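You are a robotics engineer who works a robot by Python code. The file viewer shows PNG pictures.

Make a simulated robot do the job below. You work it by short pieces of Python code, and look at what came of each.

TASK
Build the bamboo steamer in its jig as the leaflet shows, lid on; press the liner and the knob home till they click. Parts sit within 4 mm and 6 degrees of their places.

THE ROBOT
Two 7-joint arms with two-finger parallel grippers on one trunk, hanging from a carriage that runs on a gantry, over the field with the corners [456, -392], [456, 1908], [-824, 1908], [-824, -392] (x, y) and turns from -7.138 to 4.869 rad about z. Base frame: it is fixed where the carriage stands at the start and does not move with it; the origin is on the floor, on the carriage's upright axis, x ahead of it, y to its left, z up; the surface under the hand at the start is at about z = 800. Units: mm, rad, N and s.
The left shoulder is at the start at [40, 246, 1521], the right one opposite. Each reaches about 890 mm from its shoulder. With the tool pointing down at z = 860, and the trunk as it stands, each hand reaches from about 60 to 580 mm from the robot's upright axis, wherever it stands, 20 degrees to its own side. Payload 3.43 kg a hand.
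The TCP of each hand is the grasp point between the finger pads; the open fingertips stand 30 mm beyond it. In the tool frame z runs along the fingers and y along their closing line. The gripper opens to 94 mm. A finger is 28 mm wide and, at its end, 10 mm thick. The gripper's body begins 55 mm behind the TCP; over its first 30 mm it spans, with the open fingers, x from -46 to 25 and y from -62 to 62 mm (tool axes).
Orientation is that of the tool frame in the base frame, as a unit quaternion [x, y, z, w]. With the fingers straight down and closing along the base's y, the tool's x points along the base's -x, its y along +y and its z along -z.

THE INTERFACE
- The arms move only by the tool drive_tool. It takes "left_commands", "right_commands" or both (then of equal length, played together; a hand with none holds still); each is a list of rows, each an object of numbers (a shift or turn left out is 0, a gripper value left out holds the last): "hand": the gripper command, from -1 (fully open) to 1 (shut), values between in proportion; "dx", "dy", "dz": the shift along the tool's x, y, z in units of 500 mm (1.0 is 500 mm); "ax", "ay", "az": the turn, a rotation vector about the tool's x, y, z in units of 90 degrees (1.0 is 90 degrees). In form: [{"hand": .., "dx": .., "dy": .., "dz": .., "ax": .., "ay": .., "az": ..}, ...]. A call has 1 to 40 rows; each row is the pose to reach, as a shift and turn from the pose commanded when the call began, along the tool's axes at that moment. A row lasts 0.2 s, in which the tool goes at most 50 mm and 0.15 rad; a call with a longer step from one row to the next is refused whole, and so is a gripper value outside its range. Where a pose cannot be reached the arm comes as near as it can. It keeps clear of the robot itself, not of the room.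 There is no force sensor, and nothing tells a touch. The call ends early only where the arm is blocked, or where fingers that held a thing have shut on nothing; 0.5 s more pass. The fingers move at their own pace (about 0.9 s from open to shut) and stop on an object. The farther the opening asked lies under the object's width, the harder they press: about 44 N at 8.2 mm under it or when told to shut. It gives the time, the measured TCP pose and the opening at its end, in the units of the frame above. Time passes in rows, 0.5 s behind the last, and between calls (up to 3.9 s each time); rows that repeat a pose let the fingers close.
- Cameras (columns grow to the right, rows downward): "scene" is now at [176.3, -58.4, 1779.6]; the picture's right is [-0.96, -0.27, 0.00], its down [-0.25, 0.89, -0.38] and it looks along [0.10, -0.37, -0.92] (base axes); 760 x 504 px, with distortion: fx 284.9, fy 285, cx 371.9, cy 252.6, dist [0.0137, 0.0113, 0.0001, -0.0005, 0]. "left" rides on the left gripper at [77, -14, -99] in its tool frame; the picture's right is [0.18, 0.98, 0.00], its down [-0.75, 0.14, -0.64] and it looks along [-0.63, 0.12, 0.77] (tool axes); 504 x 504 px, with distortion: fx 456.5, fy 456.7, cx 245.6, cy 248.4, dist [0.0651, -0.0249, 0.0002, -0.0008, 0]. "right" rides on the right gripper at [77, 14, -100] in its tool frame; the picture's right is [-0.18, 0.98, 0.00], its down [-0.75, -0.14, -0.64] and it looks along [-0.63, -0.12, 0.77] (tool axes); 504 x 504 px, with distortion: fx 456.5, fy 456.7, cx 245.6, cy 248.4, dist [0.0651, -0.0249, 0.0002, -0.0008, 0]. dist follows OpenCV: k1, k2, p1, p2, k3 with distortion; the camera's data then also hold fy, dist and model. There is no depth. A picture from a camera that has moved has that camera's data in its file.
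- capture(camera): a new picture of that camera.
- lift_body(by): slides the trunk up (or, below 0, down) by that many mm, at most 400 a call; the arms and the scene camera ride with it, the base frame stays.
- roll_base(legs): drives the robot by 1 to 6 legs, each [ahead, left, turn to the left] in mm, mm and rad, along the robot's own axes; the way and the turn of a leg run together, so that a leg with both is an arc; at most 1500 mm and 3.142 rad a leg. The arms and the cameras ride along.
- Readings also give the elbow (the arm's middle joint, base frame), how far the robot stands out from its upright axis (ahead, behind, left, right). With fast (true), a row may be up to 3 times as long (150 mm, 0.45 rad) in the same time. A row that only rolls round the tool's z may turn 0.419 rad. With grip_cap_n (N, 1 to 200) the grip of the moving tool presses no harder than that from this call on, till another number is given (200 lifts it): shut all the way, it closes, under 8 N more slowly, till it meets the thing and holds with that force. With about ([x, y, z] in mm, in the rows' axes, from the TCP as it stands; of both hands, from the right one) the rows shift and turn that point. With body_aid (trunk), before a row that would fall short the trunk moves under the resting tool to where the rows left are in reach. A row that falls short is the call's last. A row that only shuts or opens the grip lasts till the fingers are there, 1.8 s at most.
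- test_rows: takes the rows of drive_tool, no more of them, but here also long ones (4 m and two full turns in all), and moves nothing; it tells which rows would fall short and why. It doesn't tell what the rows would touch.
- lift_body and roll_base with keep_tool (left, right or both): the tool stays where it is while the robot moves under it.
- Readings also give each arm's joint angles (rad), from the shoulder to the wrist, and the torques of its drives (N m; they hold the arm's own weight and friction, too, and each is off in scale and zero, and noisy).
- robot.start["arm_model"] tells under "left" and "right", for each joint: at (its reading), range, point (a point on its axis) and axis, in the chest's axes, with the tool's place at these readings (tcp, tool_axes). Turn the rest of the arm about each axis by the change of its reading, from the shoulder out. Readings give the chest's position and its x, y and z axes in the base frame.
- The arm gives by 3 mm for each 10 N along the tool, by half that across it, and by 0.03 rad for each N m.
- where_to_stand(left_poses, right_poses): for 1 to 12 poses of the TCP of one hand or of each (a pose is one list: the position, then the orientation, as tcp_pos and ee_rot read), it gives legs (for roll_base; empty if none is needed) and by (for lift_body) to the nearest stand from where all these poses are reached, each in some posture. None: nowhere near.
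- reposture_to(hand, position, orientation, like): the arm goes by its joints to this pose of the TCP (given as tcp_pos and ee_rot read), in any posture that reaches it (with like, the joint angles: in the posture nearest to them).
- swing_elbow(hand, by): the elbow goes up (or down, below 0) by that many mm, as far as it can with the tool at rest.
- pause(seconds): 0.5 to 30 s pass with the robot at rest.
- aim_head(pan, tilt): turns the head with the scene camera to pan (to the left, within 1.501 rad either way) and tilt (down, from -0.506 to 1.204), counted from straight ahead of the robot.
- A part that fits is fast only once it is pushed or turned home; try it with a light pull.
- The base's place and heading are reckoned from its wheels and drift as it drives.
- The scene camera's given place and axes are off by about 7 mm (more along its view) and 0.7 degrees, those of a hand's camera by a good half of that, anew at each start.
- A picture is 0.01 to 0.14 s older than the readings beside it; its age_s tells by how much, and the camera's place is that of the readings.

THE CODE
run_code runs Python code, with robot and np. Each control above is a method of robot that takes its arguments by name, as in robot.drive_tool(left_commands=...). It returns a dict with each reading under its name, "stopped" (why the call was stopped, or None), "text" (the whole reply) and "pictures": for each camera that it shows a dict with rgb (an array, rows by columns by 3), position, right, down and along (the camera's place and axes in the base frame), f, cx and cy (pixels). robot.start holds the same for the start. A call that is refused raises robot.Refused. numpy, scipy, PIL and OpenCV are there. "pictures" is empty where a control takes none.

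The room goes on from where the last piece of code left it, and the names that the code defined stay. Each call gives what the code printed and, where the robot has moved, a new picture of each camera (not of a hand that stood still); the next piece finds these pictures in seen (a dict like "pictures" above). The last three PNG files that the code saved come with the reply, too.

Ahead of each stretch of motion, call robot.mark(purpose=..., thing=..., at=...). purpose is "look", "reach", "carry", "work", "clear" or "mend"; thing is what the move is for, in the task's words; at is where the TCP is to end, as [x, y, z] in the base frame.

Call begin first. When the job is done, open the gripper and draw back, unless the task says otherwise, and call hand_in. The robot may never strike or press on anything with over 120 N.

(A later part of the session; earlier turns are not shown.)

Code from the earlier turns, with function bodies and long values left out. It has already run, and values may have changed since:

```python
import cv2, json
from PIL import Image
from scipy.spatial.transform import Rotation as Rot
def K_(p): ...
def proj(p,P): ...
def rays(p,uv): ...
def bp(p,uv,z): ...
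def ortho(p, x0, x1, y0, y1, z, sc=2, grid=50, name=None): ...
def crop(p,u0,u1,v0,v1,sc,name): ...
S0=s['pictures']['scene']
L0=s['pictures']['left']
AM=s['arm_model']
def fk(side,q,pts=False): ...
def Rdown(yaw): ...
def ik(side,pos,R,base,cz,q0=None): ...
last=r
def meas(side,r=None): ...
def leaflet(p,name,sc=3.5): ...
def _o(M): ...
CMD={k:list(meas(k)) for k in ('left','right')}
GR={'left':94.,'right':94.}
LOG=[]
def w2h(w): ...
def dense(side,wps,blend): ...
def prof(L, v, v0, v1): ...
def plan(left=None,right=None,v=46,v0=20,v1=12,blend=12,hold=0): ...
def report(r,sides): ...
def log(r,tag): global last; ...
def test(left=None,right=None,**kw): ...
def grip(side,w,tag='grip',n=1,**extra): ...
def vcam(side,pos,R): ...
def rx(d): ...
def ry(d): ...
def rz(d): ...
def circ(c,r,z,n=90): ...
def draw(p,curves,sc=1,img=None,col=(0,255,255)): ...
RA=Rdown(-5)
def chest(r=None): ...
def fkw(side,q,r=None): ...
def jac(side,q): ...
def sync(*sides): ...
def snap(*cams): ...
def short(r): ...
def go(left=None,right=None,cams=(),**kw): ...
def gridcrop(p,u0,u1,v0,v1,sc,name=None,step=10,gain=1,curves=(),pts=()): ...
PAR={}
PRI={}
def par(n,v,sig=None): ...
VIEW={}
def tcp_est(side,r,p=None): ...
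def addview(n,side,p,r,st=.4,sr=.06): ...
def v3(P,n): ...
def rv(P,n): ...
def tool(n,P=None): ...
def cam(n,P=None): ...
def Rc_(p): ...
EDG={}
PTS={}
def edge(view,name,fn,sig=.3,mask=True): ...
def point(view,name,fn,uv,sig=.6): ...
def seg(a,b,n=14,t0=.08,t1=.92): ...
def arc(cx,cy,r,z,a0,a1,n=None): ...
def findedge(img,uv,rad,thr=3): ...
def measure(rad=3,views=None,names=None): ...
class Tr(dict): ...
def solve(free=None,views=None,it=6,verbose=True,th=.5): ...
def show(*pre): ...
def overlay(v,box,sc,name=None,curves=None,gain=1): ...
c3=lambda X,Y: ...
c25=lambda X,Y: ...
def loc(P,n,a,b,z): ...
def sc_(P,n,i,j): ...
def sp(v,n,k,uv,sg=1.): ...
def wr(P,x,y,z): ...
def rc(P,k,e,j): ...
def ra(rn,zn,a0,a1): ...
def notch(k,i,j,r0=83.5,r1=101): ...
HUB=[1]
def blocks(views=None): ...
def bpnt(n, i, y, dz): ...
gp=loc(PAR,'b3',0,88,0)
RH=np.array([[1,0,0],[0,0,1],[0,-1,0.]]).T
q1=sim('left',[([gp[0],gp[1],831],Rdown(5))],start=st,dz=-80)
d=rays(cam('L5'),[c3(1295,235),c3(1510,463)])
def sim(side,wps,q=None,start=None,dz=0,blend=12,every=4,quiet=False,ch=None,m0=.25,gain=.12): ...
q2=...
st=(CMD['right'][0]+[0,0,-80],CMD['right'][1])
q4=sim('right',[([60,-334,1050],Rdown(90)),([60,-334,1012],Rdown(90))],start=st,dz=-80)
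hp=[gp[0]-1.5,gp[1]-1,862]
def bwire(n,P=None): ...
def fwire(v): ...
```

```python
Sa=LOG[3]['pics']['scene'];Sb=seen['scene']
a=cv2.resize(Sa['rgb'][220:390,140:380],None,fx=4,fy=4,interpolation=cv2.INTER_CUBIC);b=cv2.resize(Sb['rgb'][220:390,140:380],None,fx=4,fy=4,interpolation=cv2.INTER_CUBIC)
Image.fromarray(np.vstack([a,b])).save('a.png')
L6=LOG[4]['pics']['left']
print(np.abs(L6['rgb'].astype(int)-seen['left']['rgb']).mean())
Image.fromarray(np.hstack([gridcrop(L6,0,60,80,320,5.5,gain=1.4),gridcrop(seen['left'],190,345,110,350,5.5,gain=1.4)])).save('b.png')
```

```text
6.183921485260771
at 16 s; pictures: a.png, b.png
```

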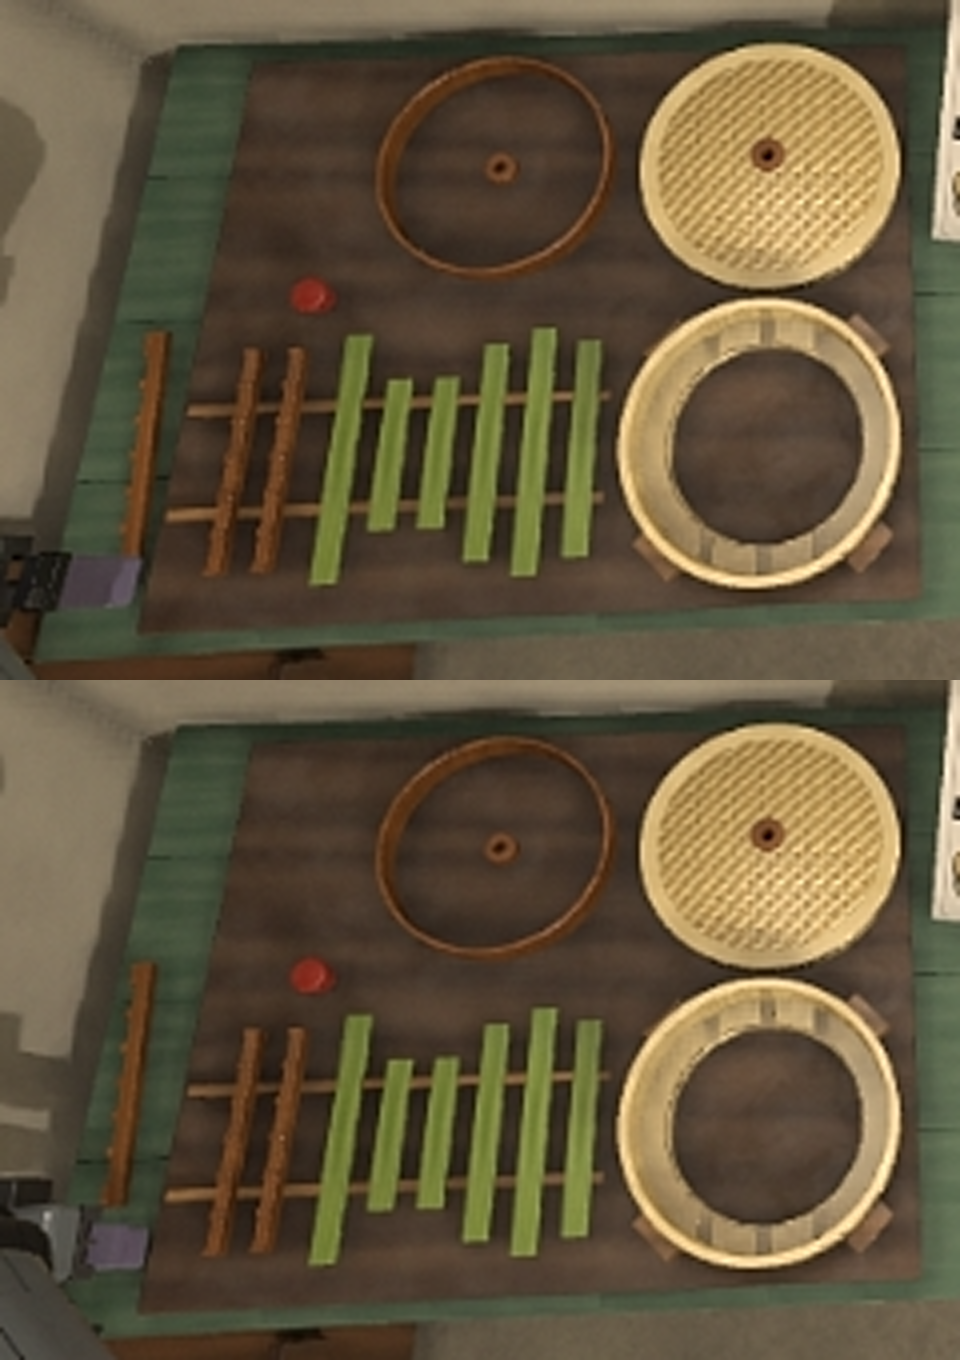

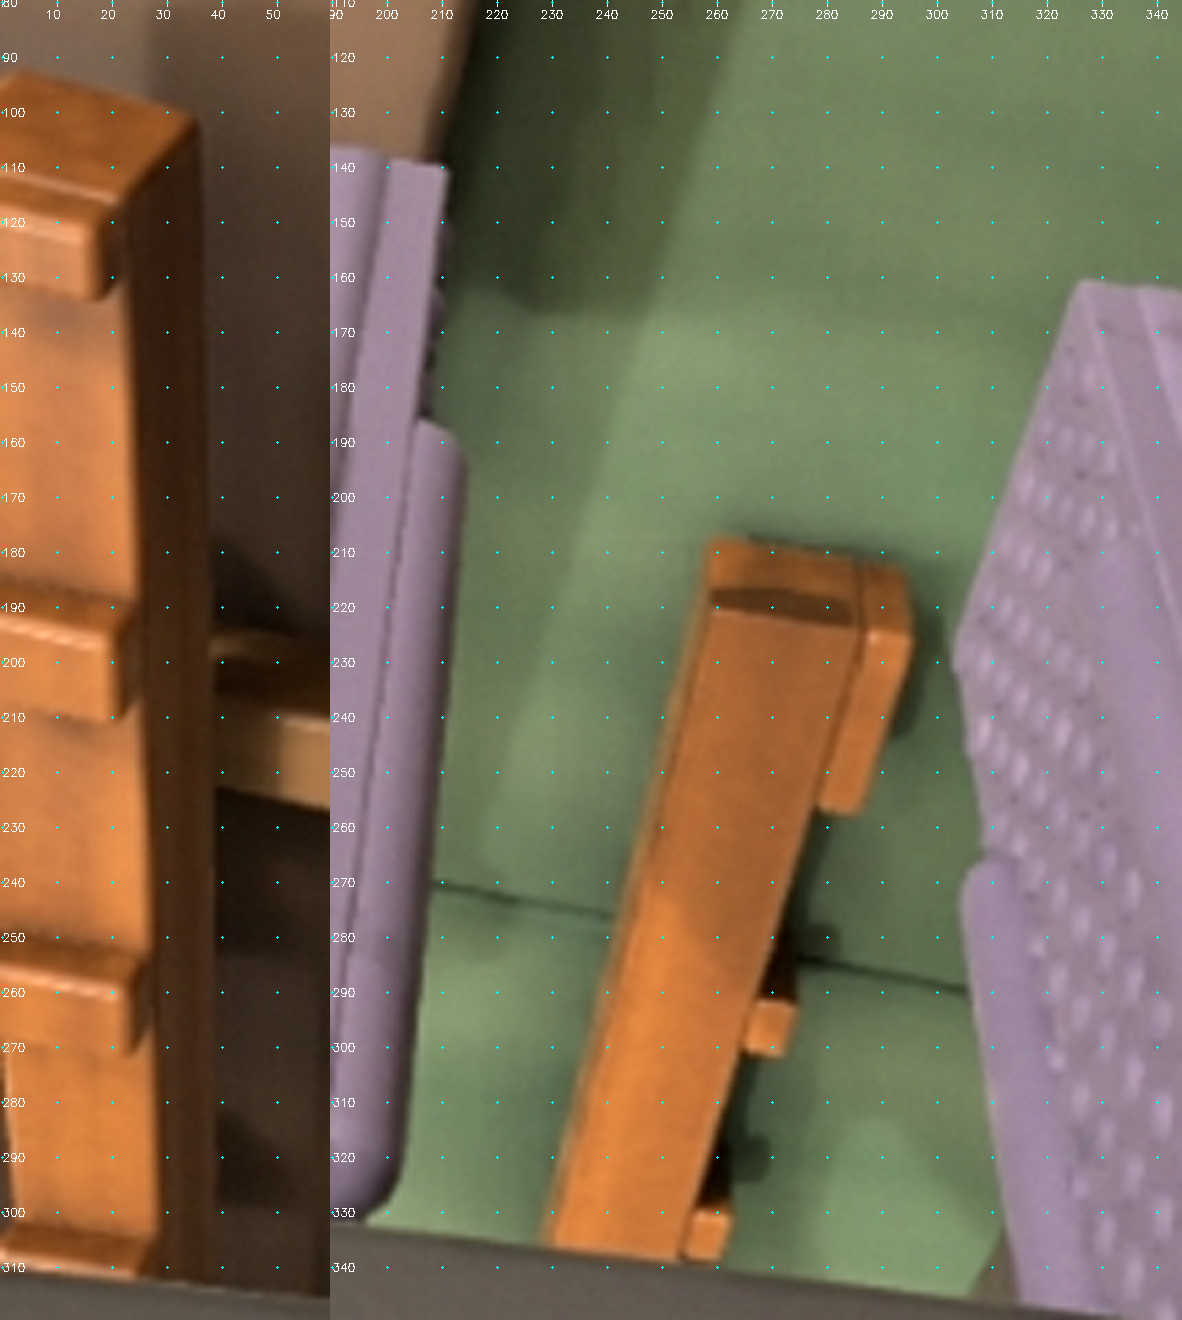

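```python
c=robot.capture(camera='left');print(c['text'],c['taken']);L6b=c['pictures']['left']
VIEW['L6'].update(p=L6b,img=cv2.GaussianBlur(L6b['rgb'].astype(np.float32),(0,0),.6))
Image.fromarray(np.hstack([gridcrop(L6b,190,345,110,350,5,gain=1.4),gridcrop(seen['left'],190,345,110,350,5,gain=1.4)])).save('b.png')
# the moved bearer as its own object c3
par('c3_x',679);par('c3_y',-360);par('c3_a',5)
def cpnt(i,y,dz):
    def f(P):
        yy=y[1]*P['b3_L']/2 if y[0]=='e' else y[0]*P['b_p']+y[1]*P['b_tw']/2
        h=[0,P['b_th'],P['b_th']+P['b_h']][dz]
        return loc(P,'c3',(P['b_th']+P['b_h'])/2-h,yy,P['b3_z']+(i-1)*P['b_w']/2)
    return f
for k,(i,y,dz,uv) in enumerate([(-1,('e',1),2,(258.3,207)),(1,('e',1),2,(258.7,220)),(1,('e',1),0,(295.8,224.7)),(-1,('e',1),0,(294,213)),(1,(3,-1),0,(286,258)),(1,(2,1),0,(275,292.3)),(1,(2,-1),0,(272,301.8)),(1,(1,1),0,(263,330.2)),(1,(1,-1),0,(260.7,338.5))]): point('L6','c3%d'%k,cpnt(i,y,dz),uv,.8)
for k,(i,y,dz,uv) in enumerate([(1,('e',1),2,(35.8,100.7)),(-1,('e',1),2,(3.5,92)),(1,('e',1),0,(15.5,121.5)),(1,(3,-1),0,(16.3,134.5)),(1,(2,1),0,(19.3,196.5)),(1,(2,-1),0,(20,211)),(1,(1,1),0,(21.8,260)),(1,(1,-1),0,(22.3,271))]): point('L6','b2%d'%k,bpnt('b2',i,y,dz),uv,.9)
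def fpts(v,uvs,sig=.5):
    par(v+'_dw',0,.15);sd=VIEW[v]['side'];w=VIEW[v]['w']
    for (sx,sy),uv in uvs.items(): point(sd,'f%s%d%d'%(v,sx,sy),lambda P,sx=sx,sy=sy:[sx*P['fa'],sy*((w+P[v+'_dw'])/2+P['fd']),P['fz']],uv,sig)
fpts('L6',{(1,-1):(211.2,139.8),(1,1):(325.7,160.2),(-1,1):(302.5,228)})
PRI['fd']=(.5,.8)
def fmask(v):
    sd=VIEW[v]['side'];c=cam(sd);w=VIEW[v]['w']/2;m=np.zeros((504,504),np.uint8)
    for k in (-1,1):
        for (z0,z1,t0,t1) in ((12,30.5,-.5,11.5),(-45,13,-2,16)):
            P_=[[x,k*(w+t),z] for x in (-14.5,14.5) for t in (t0,t1) for z in (z0,z1)];cv2.fillConvexPoly(m,cv2.convexHull(proj(c,P_).astype(np.int32)),1)
    cv2.fillPoly(m,[np.array([[0,309],[504,371],[504,504],[0,504]] if sd=='left' else [[0,389],[504,332],[504,504],[0,504]])],1)
    VIEW[v]['mask']=cv2.dilate(m,np.ones((7,7)))
fmask('L6')
edge('L6','matx1',lambda P:seg(wr(P,P['mat_x1'],-190,P['mat_z']),wr(P,P['mat_x1'],-225,P['mat_z']),10),1.)
edge('L6','rail0',lambda P:seg(wr(P,583,P['rl_y0']-4,P['rl_z']),wr(P,618,P['rl_y0']-4,P['rl_z']),10))
PAR['tb_x']=714.5;par('tb_y1',-296)
for v in ('L5','L6'):
    edge(v,'tbx',lambda P:seg(wr(P,P['tb_x'],-180,P['tb_z']),wr(P,P['tb_x'],-500,P['tb_z']),40),.5)
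HUB[0]=20;solve(free=['c3']);solve();HUB[0]=1;measure(5,['L5','L6'],['tbx','rail0','matx1']);solve();measure(2);solve(th=.8)
show('left_','f','sl','rl','W_','mat','rg','b','c3','tb','L6','L5')
```

```text
taken 
median abs 0.1 n 1087 bad: [('L2', 'matx0', 0.8), ('L3', 'ri_near', 0.6), ('L4', 's1c0', 0.7), ('L4', 's1c1', 0.5), ('L4', 's2c1', 0.7), ('L4', 's3c1', 0.6), ('L4', 's3c3', 0.5), ('L4', 's6c0', 1.0), ('L4', 's6c1', 0.5), ('L3', 's1c2', 0.9), ('L5', 's5c0', 0.8), ('L5', 's5c1', 0.5), ('R0', 's1c1', 0.7), ('R0', 's2c1', 0.5), ('L2', 'nc', 1.1), ('L5', 'b3q44', 0.7), ('L6', 'c31', 0.6), ('L6', 'c32', 0.6), ('L6', 'c33', 0.8), ('L6', 'b20', 2.0), ('L6', 'b21', 2.5), ('L6', 'b22', 1.4), ('L6', 'b23', 1.6), ('L6', 'b24', 1.9), ('L6', 'b25', 1.2), ('L6', 'b26', 1.8), ('L6', 'b27', 1.2), ('left', 'fL61-1', 0.6), ('left', 'fL611', 1.0), ('left', 'fL6-11', 0.9)]
median abs 0.1 n 1087 bad: [('L2', 'matx0', 0.8), ('L3', 'ri_near', 0.5), ('L4', 's1c0', 0.7), ('L4', 's2c1', 0.7), ('L4', 's3c1', 0.6), ('L4', 's3c3', 0.5), ('L4', 's6c0', 1.0), ('L4', 's6c1', 0.5), ('L3', 's1c2', 0.8), ('L5', 's5c0', 0.8), ('L5', 's5c1', 0.5), ('R0', 's1c1', 0.7), ('R0', 's2c1', 0.5), ('L2', 'nc', 1.2), ('L5', 'b1q4', 0.5), ('L5', 'b3q44', 0.8), ('L6', 'b20', 0.5), ('L6', 'b21', 0.6), ('L6', 'b23', 0.8), ('L6', 'b24', 0.6), ('L6', 'b26', 0.6)]
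median abs 0.1 n 1145 bad: [('L2', 'matx0', 0.8), ('L3', 'ri_near', 0.6), ('L4', 's1c0', 0.8), ('L4', 's2c1', 0.7), ('L4', 's3c1', 0.6), ('L4', 's3c3', 0.5), ('L4', 's6c0', 1.0), ('L4', 's6c1', 0.5), ('L3', 's1c2', 0.9), ('L5', 's5c0', 0.8), ('L5', 's5c1', 0.5), ('R0', 's1c1', 0.7), ('R0', 's2c1', 0.5), ('L2', 'nc', 1.1), ('L5', 'b1q4', 0.5), ('L5', 'b3q44', 0.9), ('L6', 'b20', 0.6), ('L6', 'b21', 0.7), ('L6', 'b23', 0.8), ('L6', 'b24', 0.7), ('L6', 'b26', 0.8)]
median abs 0.1 n 1150 bad: [('L4', 's6c0', 1.0), ('L3', 's1c2', 0.9), ('L2', 'nc', 1.1), ('L5', 'b3q44', 0.9)]
left_tx=2.56(0.44)  left_rx=0.08(0.06)  left_ty=-5.66(0.23)  left_ry=0.29(0.09)  left_tz=-2.41(0.74)  left_rz=-0.13(0.06)  L5_tx=0.50(0.29)  L5_rx=0.00(0.05)  L5_ty=0.01(0.30)  L5_ry=-0.05(0.05)  L5_tz=-0.01(0.32)  L5_rz=-0.00(0.05)  fa=13.85(0.11)  fd=0.74(0.19)  fz=30.03(0.39)  sl_w=19.77(0.15)  sl_z=824.53(0.83)  sl_l=191.81(0.44)  sl_m=168.08(0.41)  sl_s=116.47(0.48)  rl_x0=288.17(0.44)  rl_x1=625.87(0.48)  rl_y0=-269.20(0.53)  rl_y1=-349.09(0.63)  rl_w=8.00(0.01)  rl_z=820.19(0.85)  W_a=-0.07(0.06)  mat_x0=35.95(0.55)  mat_x1=634.95(0.38)  mat_y0=-186.00(30.00)  mat_y1=-660.00(30.00)  mat_z=809.99(1.02)  tb_x=712.75(2.15)  tb_z=804.42(4.25)  rg_x=157.81(0.39)  rg_y=-306.66(0.61)  rg_Ro=108.01(0.20)  rg_Ri=100.35(0.25)  rg_zt=869.78(0.85)  rg_rl=80.06(0.18)  rg_zl=831.14(0.92)  rg_rf=77.96(0.72)  rg_zf=821.61(0.94)  rg_nw=11.33(0.12)  rg_ns=44.96(0.12)  rg_a=-0.09(0.09)  rg_Rt=102.50(30.00)  rg_zb=811.40(1.45)  rg_zc=870.34(1.02)  b_w=9.40(0.12)  b_h=11.80(0.28)  b_th=3.67(0.26)  b_L=170.16(0.40)  b_z=835.00(30.00)  b_p=27.91(0.08)  b_tw=6.45(0.17)  b1_x=540.78(0.34)  b1_y=-309.79(0.57)  b1_a=-0.14(0.12)  b2_x=575.77(0.36)  b2_y=-310.04(0.57)  b2_a=-0.20(0.13)  b3_x=663.08(0.46)  b3_y=-319.16(0.71)  b3_a=4.97(0.12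)  b3_z=809.11(1.07)  b3_L=197.19(0.64)  L6_tx=-0.23(0.32)  L6_rx=-0.00(0.06)  L6_ty=-0.01(0.32)  L6_ry=0.01(0.06)  L6_tz=0.08(0.33)  L6_rz=-0.00(0.06)  c3_x=680.82(0.62)  c3_y=-355.57(0.93)  c3_a=5.29(0.28)  L6_dw=0.03(0.15)  tb_y1=-296.00(30.00)
at 16 s; pictures: b.png
```

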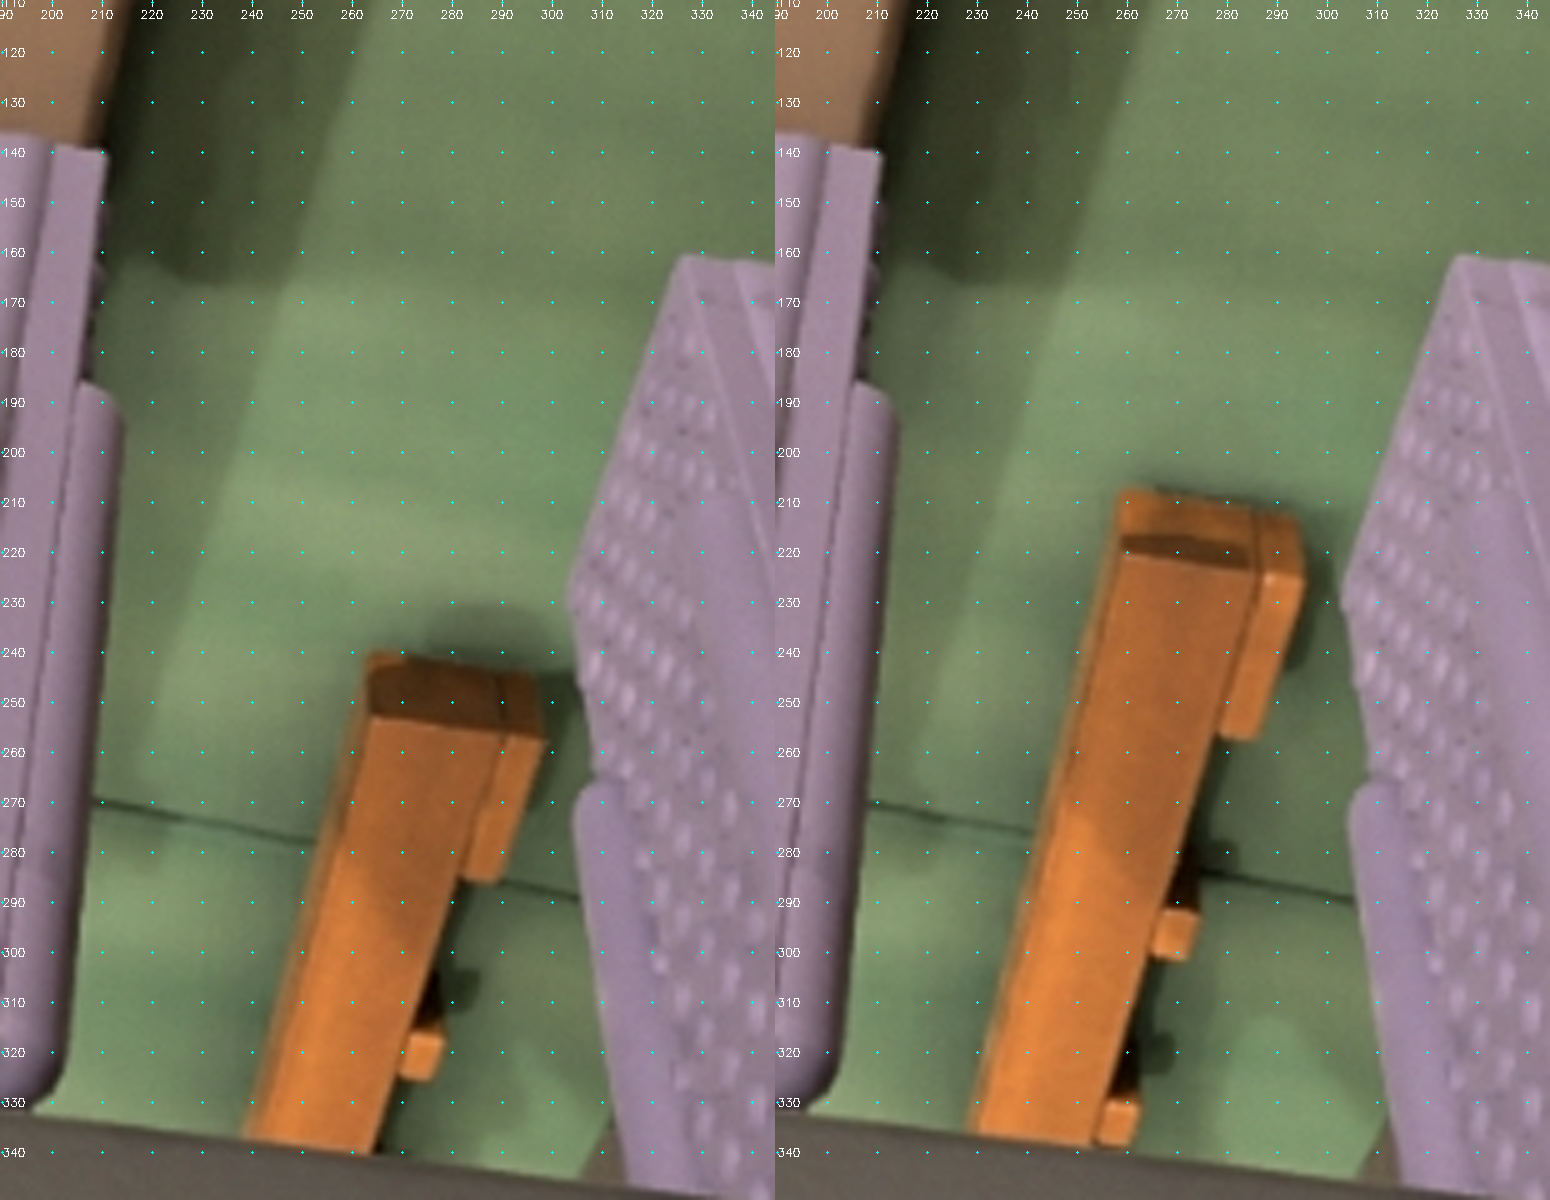

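```python
L6c=robot.capture(camera='left')['pictures']['left'];Sc=robot.capture(camera='scene')['pictures']['scene']
Image.fromarray(np.hstack([gridcrop(L6b,225,315,225,350,8,gain=1.4),gridcrop(L6c,225,315,225,350,8,gain=1.4)])).save('b.png')
crop(Sc,60,260,220,420,5,'a.png')
```

```text
at 16 s; pictures: b.png, a.png
```

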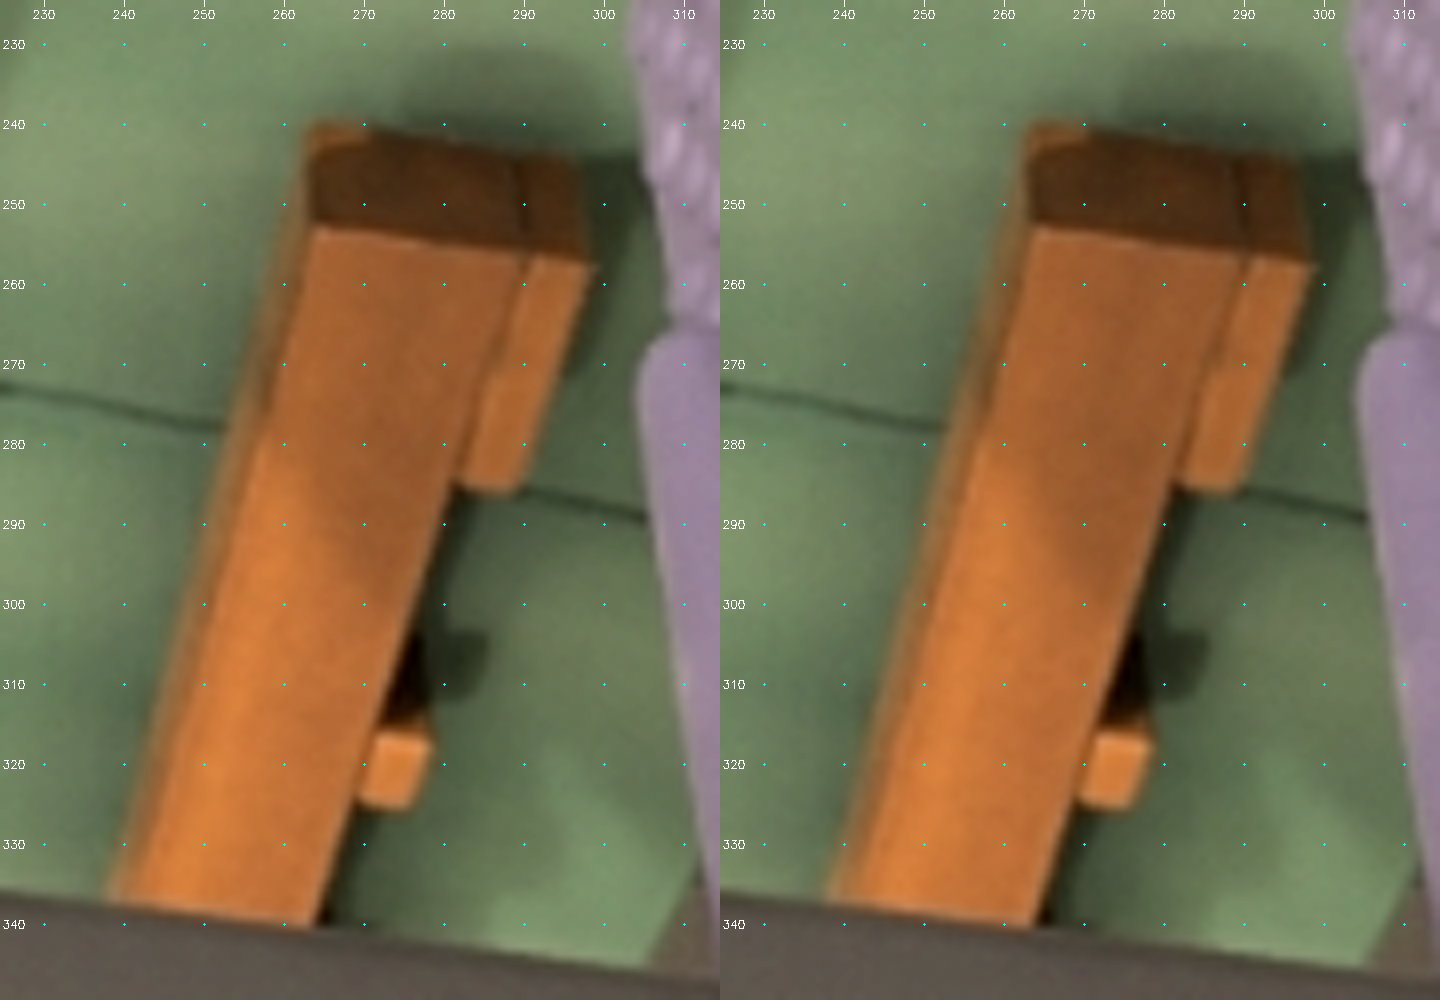

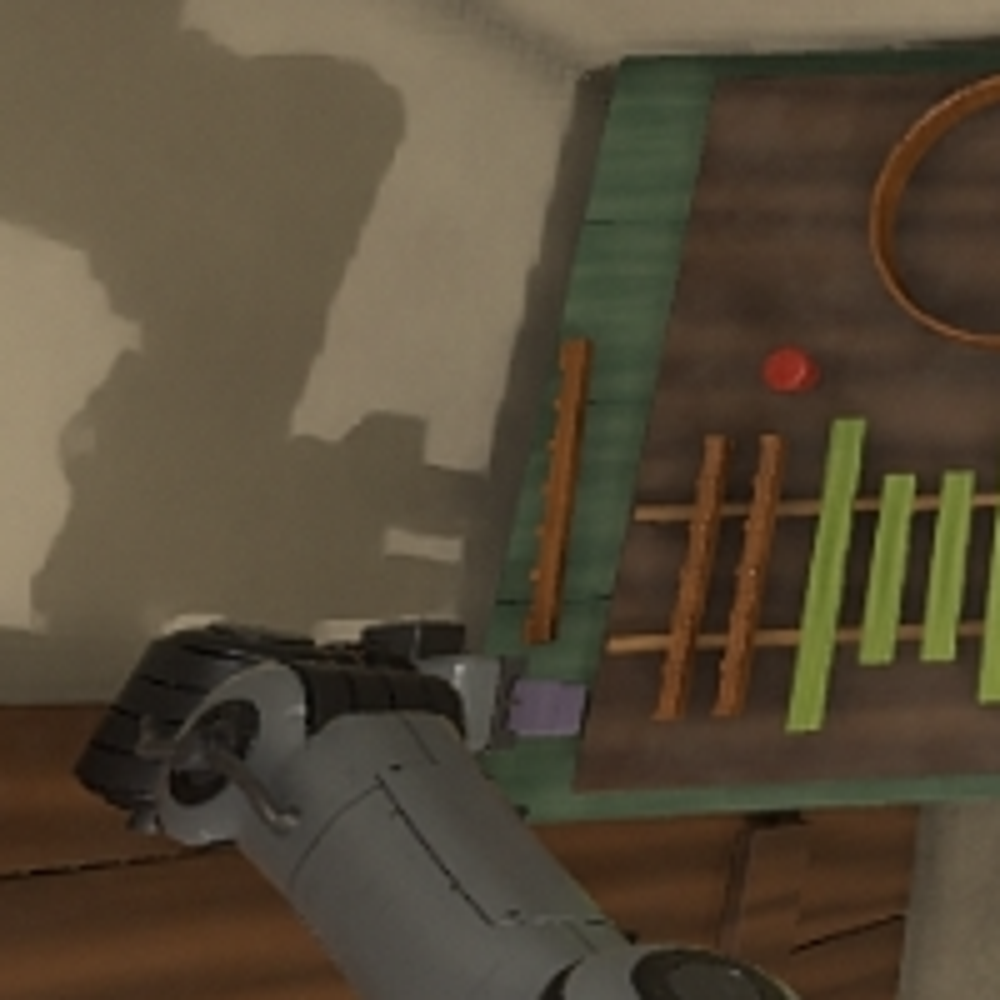

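```python
for k in [k for k in PTS if k[1][:2]=='c3']: PTS.pop(k)
for k,(i,y,dz,uv) in enumerate([(-1,('e',1),2,(263,239.5)),(1,('e',1),2,(263.8,252.8)),(1,('e',1),0,(299,257.6)),(-1,('e',1),0,(296.3,244.3)),(1,(3,-1),0,(289,286.3)),(1,(2,1),0,(278.8,316.6)),(1,(2,-1),0,(275.7,325.8))]): point('L6','c3%d'%k,cpnt(i,y,dz),uv,.8)
edge('L6','c3e',lambda P:seg(cpnt(1,(3,-1),1)(P),cpnt(1,(2,1),1)(P),8,.15,.85));edge('L6','c3b',lambda P:seg(cpnt(-1,('e',1),2)(P),cpnt(-1,(1,1),2)(P),14))
HUB[0]=20;solve(free=['c3'],verbose=False);HUB[0]=1;measure(3,['L6'],['c3']);solve(th=.8);show('c3','b3','left_')
g3=loc(PAR,'c3',0,88,0);print(g3)
def vline(p,uv):
    d=rays(p,uv);a=np.arctan2(d[:,1],d[:,0]);print(p['position'][:2],np.degrees(a));return p['position'][:2],a.mean()
def isect(*L):
    A=np.array([[-np.sin(a),np.cos(a)] for _,a in L]);b=[A[i]@L[i][0] for i in range(len(L))];return np.linalg.lstsq(A,b,rcond=None)[0]
l5=vline(cam('L5'),[c3(1295,235),c3(1510,463)]);l6=vline(cam('L6'),[c3(1200,552),c3(1470,1060)]);ls=vline(Sc,[[60,361],[80,361]]);l0=vline(S0,[[0,120],[200,258]])
print(isect(l5,l6),isect(l5,ls),isect(l5,l0))
print(bp(Sc,[[60+580/5,220+75/5]],800),bp(Sc,[[60+623/5,220+57/5]],800))
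print(last['stands out'],last['robot x, y, heading'],last['left_tcp_pos'])
gridcrop(L6c,330,504,0,380,3,'a.png',20,2);gridcrop(L0,0,504,0,320,3,'b.png',20,1.5);
```

```text
median abs 0.1 n 1166 bad: [('L4', 's6c0', 1.0), ('L3', 's1c2', 0.9), ('L2', 'nc', 1.1), ('L5', 'b3q44', 0.8)]
left_tx=2.58(0.44)  left_rx=0.08(0.06)  left_ty=-5.67(0.23)  left_ry=0.29(0.09)  left_tz=-2.40(0.74)  left_rz=-0.13(0.06)  b3_x=663.06(0.45)  b3_y=-319.15(0.72)  b3_a=4.96(0.12)  b3_z=809.15(1.08)  b3_L=197.00(0.63)  c3_x=687.85(0.60)  c3_y=-371.78(1.01)  c3_a=5.31(0.27)
[ 679.7  -284.15    0.  ]
[ 576.13 -142.99] [-33.46 -33.07]
[ 628.78 -152.84] [-41.98 -41.49]
[  46.2 -201.7] [-2.54 -2.51]
[176.3 -58.4] [-17.04 -15.75]
[ 733.41 -246.17] [ 710.2  -230.95] [ 667.41 -202.87]
[[ 766.55 -670.84  800.  ]] [[ 738.19 -685.04  800.  ]]
[348.0, 94.0, 660.0, 647.0] [51.4, 16.1, -1.598] [655.8, -230.4, 859.1]
at 16 s; pictures: a.png, b.png
```

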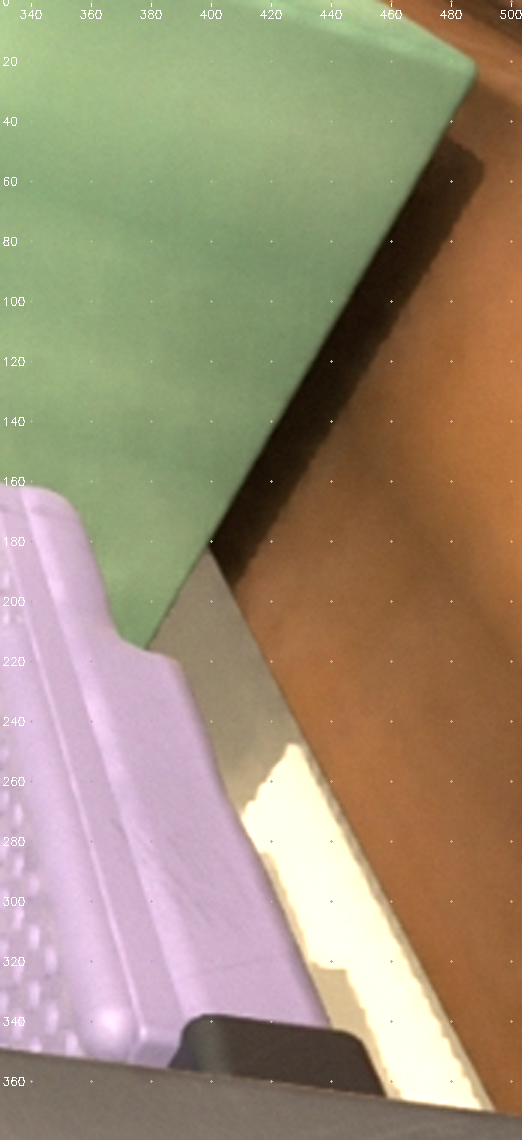

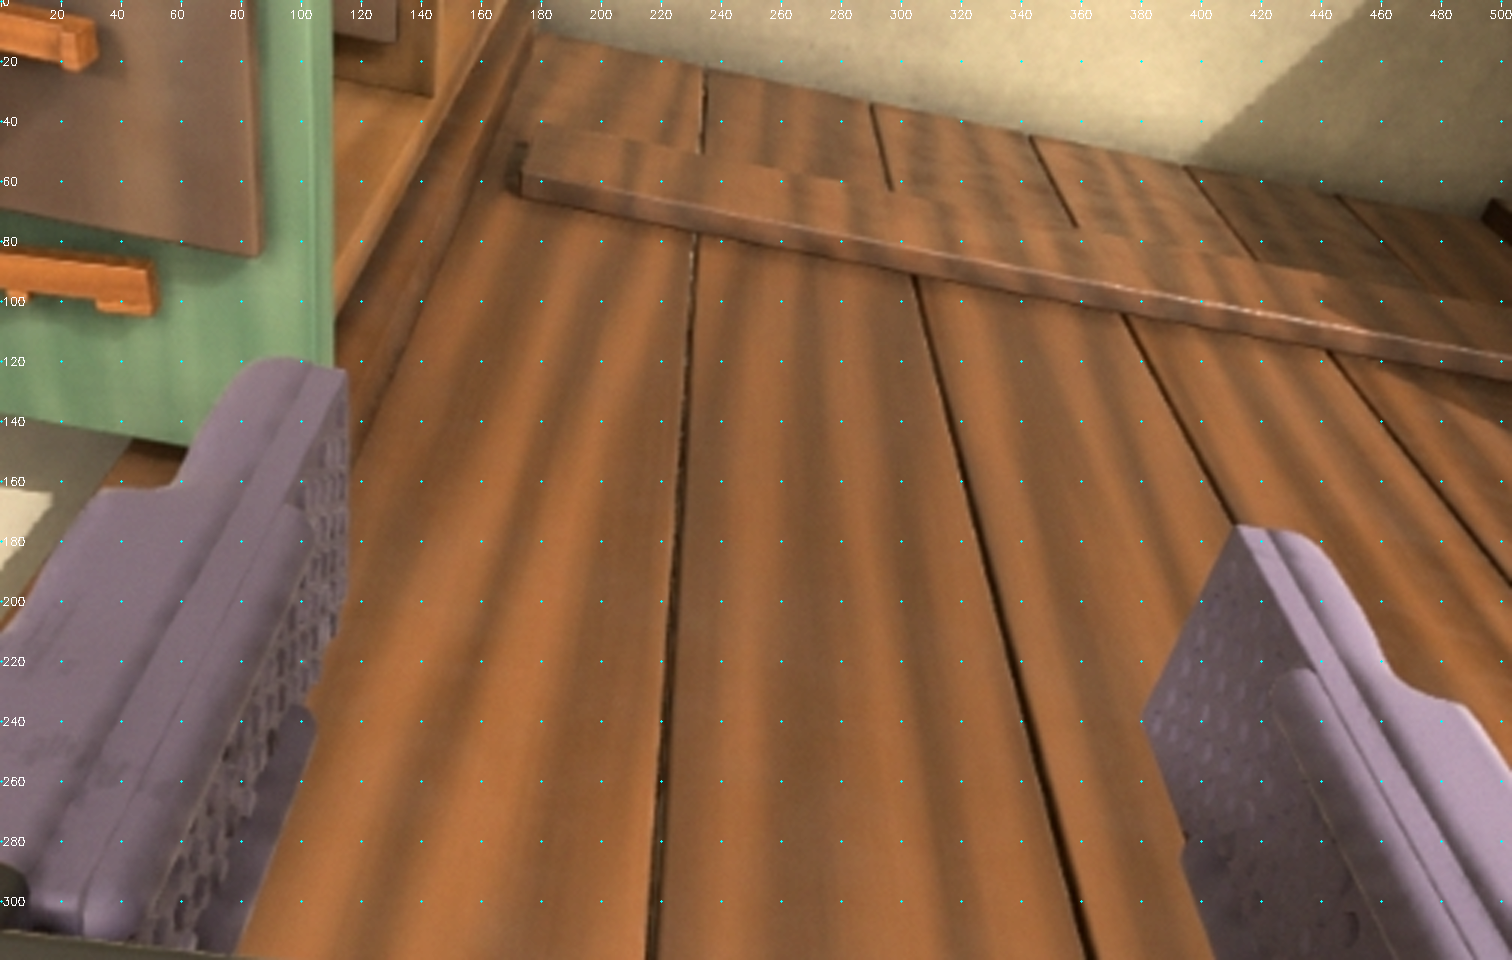

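```python
def rebase(side,t=None,R=None):
    # treat the estimated true pose as the commanded one, so later rows are relative to it
    if t is None: t,R=tcp_est(side,last,LOG[-1]['pics'].get(side))
    CMD[side]=[np.array(t),R]
rebase('left',*tool('L6'))
robot.mark(purpose='reach',thing='the long bearer',at=[float(g3[0]),float(g3[1]),832])
go(left=[([670,-274,856],Rdown(5.2)),([g3[0],g3[1],848],),([g3[0],g3[1],832],)],blend=5,v=30,v0=15,v1=6,tag='at b3',cams=['left'])
addview('L7','left',LOG[-1]['pics']['left'],last);fmask('L7')
def cwire(P=None):
    P=P or PAR;C=[]
    for i in (-1,1):
        c=[cpnt(i,('e',-1),2)(P),cpnt(i,('e',-1),0)(P)]
        for k in range(-3,3): c+=[cpnt(i,(k,1),0)(P),cpnt(i,(k,1),1)(P),cpnt(i,(k+1,-1),1)(P),cpnt(i,(k+1,-1),0)(P)]
        c+=[cpnt(i,('e',1),0)(P),cpnt(i,('e',1),2)(P),c[0]];C.append(np.array(c))
    return C
overlay('L7',(100,404,60,360),4,'a.png',cwire()+fwire('L7'));print(last['stands out'],tool('L7')[0])
```

```text
left tcp [ 679.1 -286.2  832.5] err [-0.6 -2.   0.5] rot err deg [ 0.25 -0.07 -0.01] w 35.6 
   q [0.272, 0.295, 1.047, 0.689, 0.204, -1.068, -1.133] tau [7.52, 12.54, -0.84, 5.62, -0.34, -0.16, -0.03] elbow [419.1, -131.3, 1219.7]
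t 17.1 chest [51.6, 18.0, 1521.7] stopped None
LOG 5 at b3 []
[348.0, 94.0, 685.0, 647.0] [ 679.62 -285.01  832.66]
at 17 s; pictures: scene, left, a.png
```

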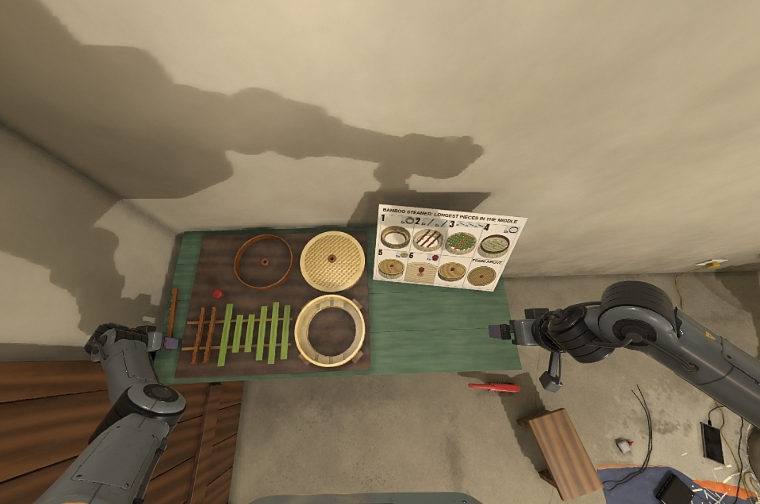

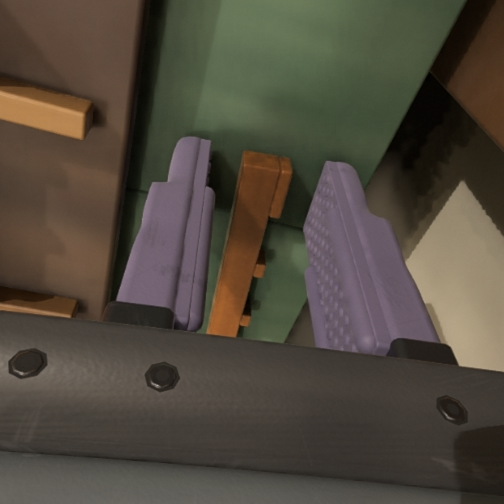

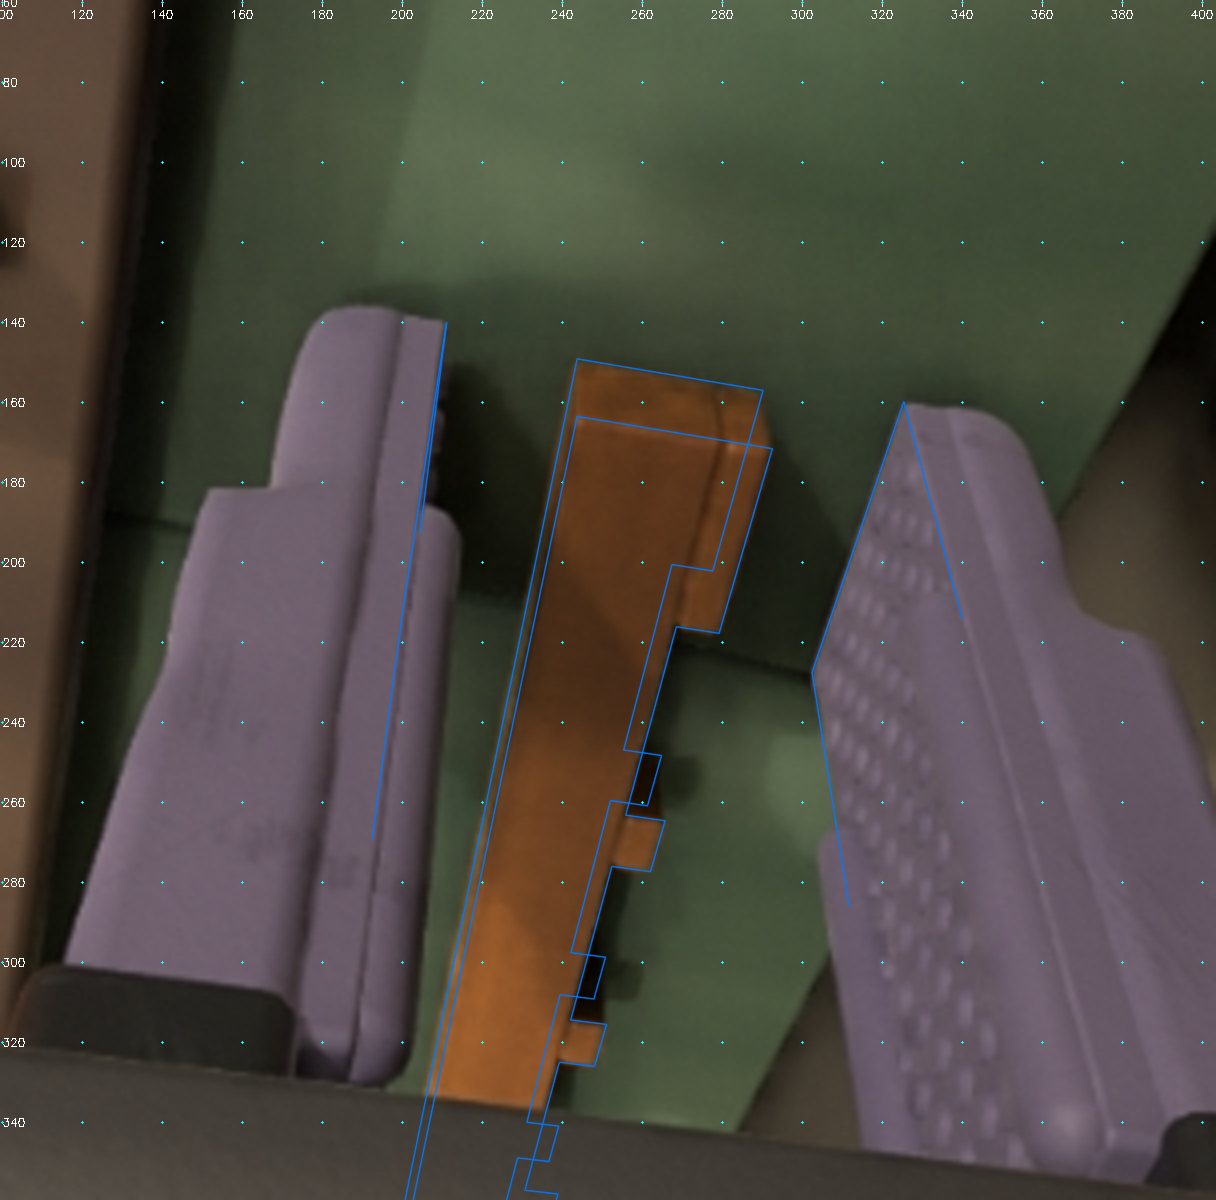

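```python
robot.mark(purpose='reach',thing='the long bearer',at=[float(g3[0]),float(g3[1]),831])
rows=[{'hand':1.0,'dz':1.2/500}]*4
r=robot.drive_tool(left_commands=rows);CMD['left'][0]=CMD['left'][0]+CMD['left'][1]@[0,0,1.2];GR['left']=0;report(r,['left']);log(r,'grip b3');snap('left')
Image.fromarray(np.hstack([gridcrop(LOG[-2]['pics']['left'],0,150,60,330,4.5,gain=1.5),gridcrop(LOG[-1]['pics']['left'],170,340,80,350,4.5,gain=1.5)])).save('a.png')
```

```text
left tcp [ 679.7 -285.3  831.3] err [ 0.  -1.1  0.5] rot err deg [ 0.25 -0.07 -0.01] w 14.6 
   q [0.276, 0.302, 1.049, 0.672, 0.201, -1.059, -1.131] tau [7.7, 13.08, -0.88, 4.9, -0.38, -0.03, -0.03] elbow [420.1, -135.1, 1221.2]
t 17.9 chest [51.5, 18.0, 1521.7] stopped None
LOG 6 grip b3 []
at 18 s; pictures: scene, left, a.png
```

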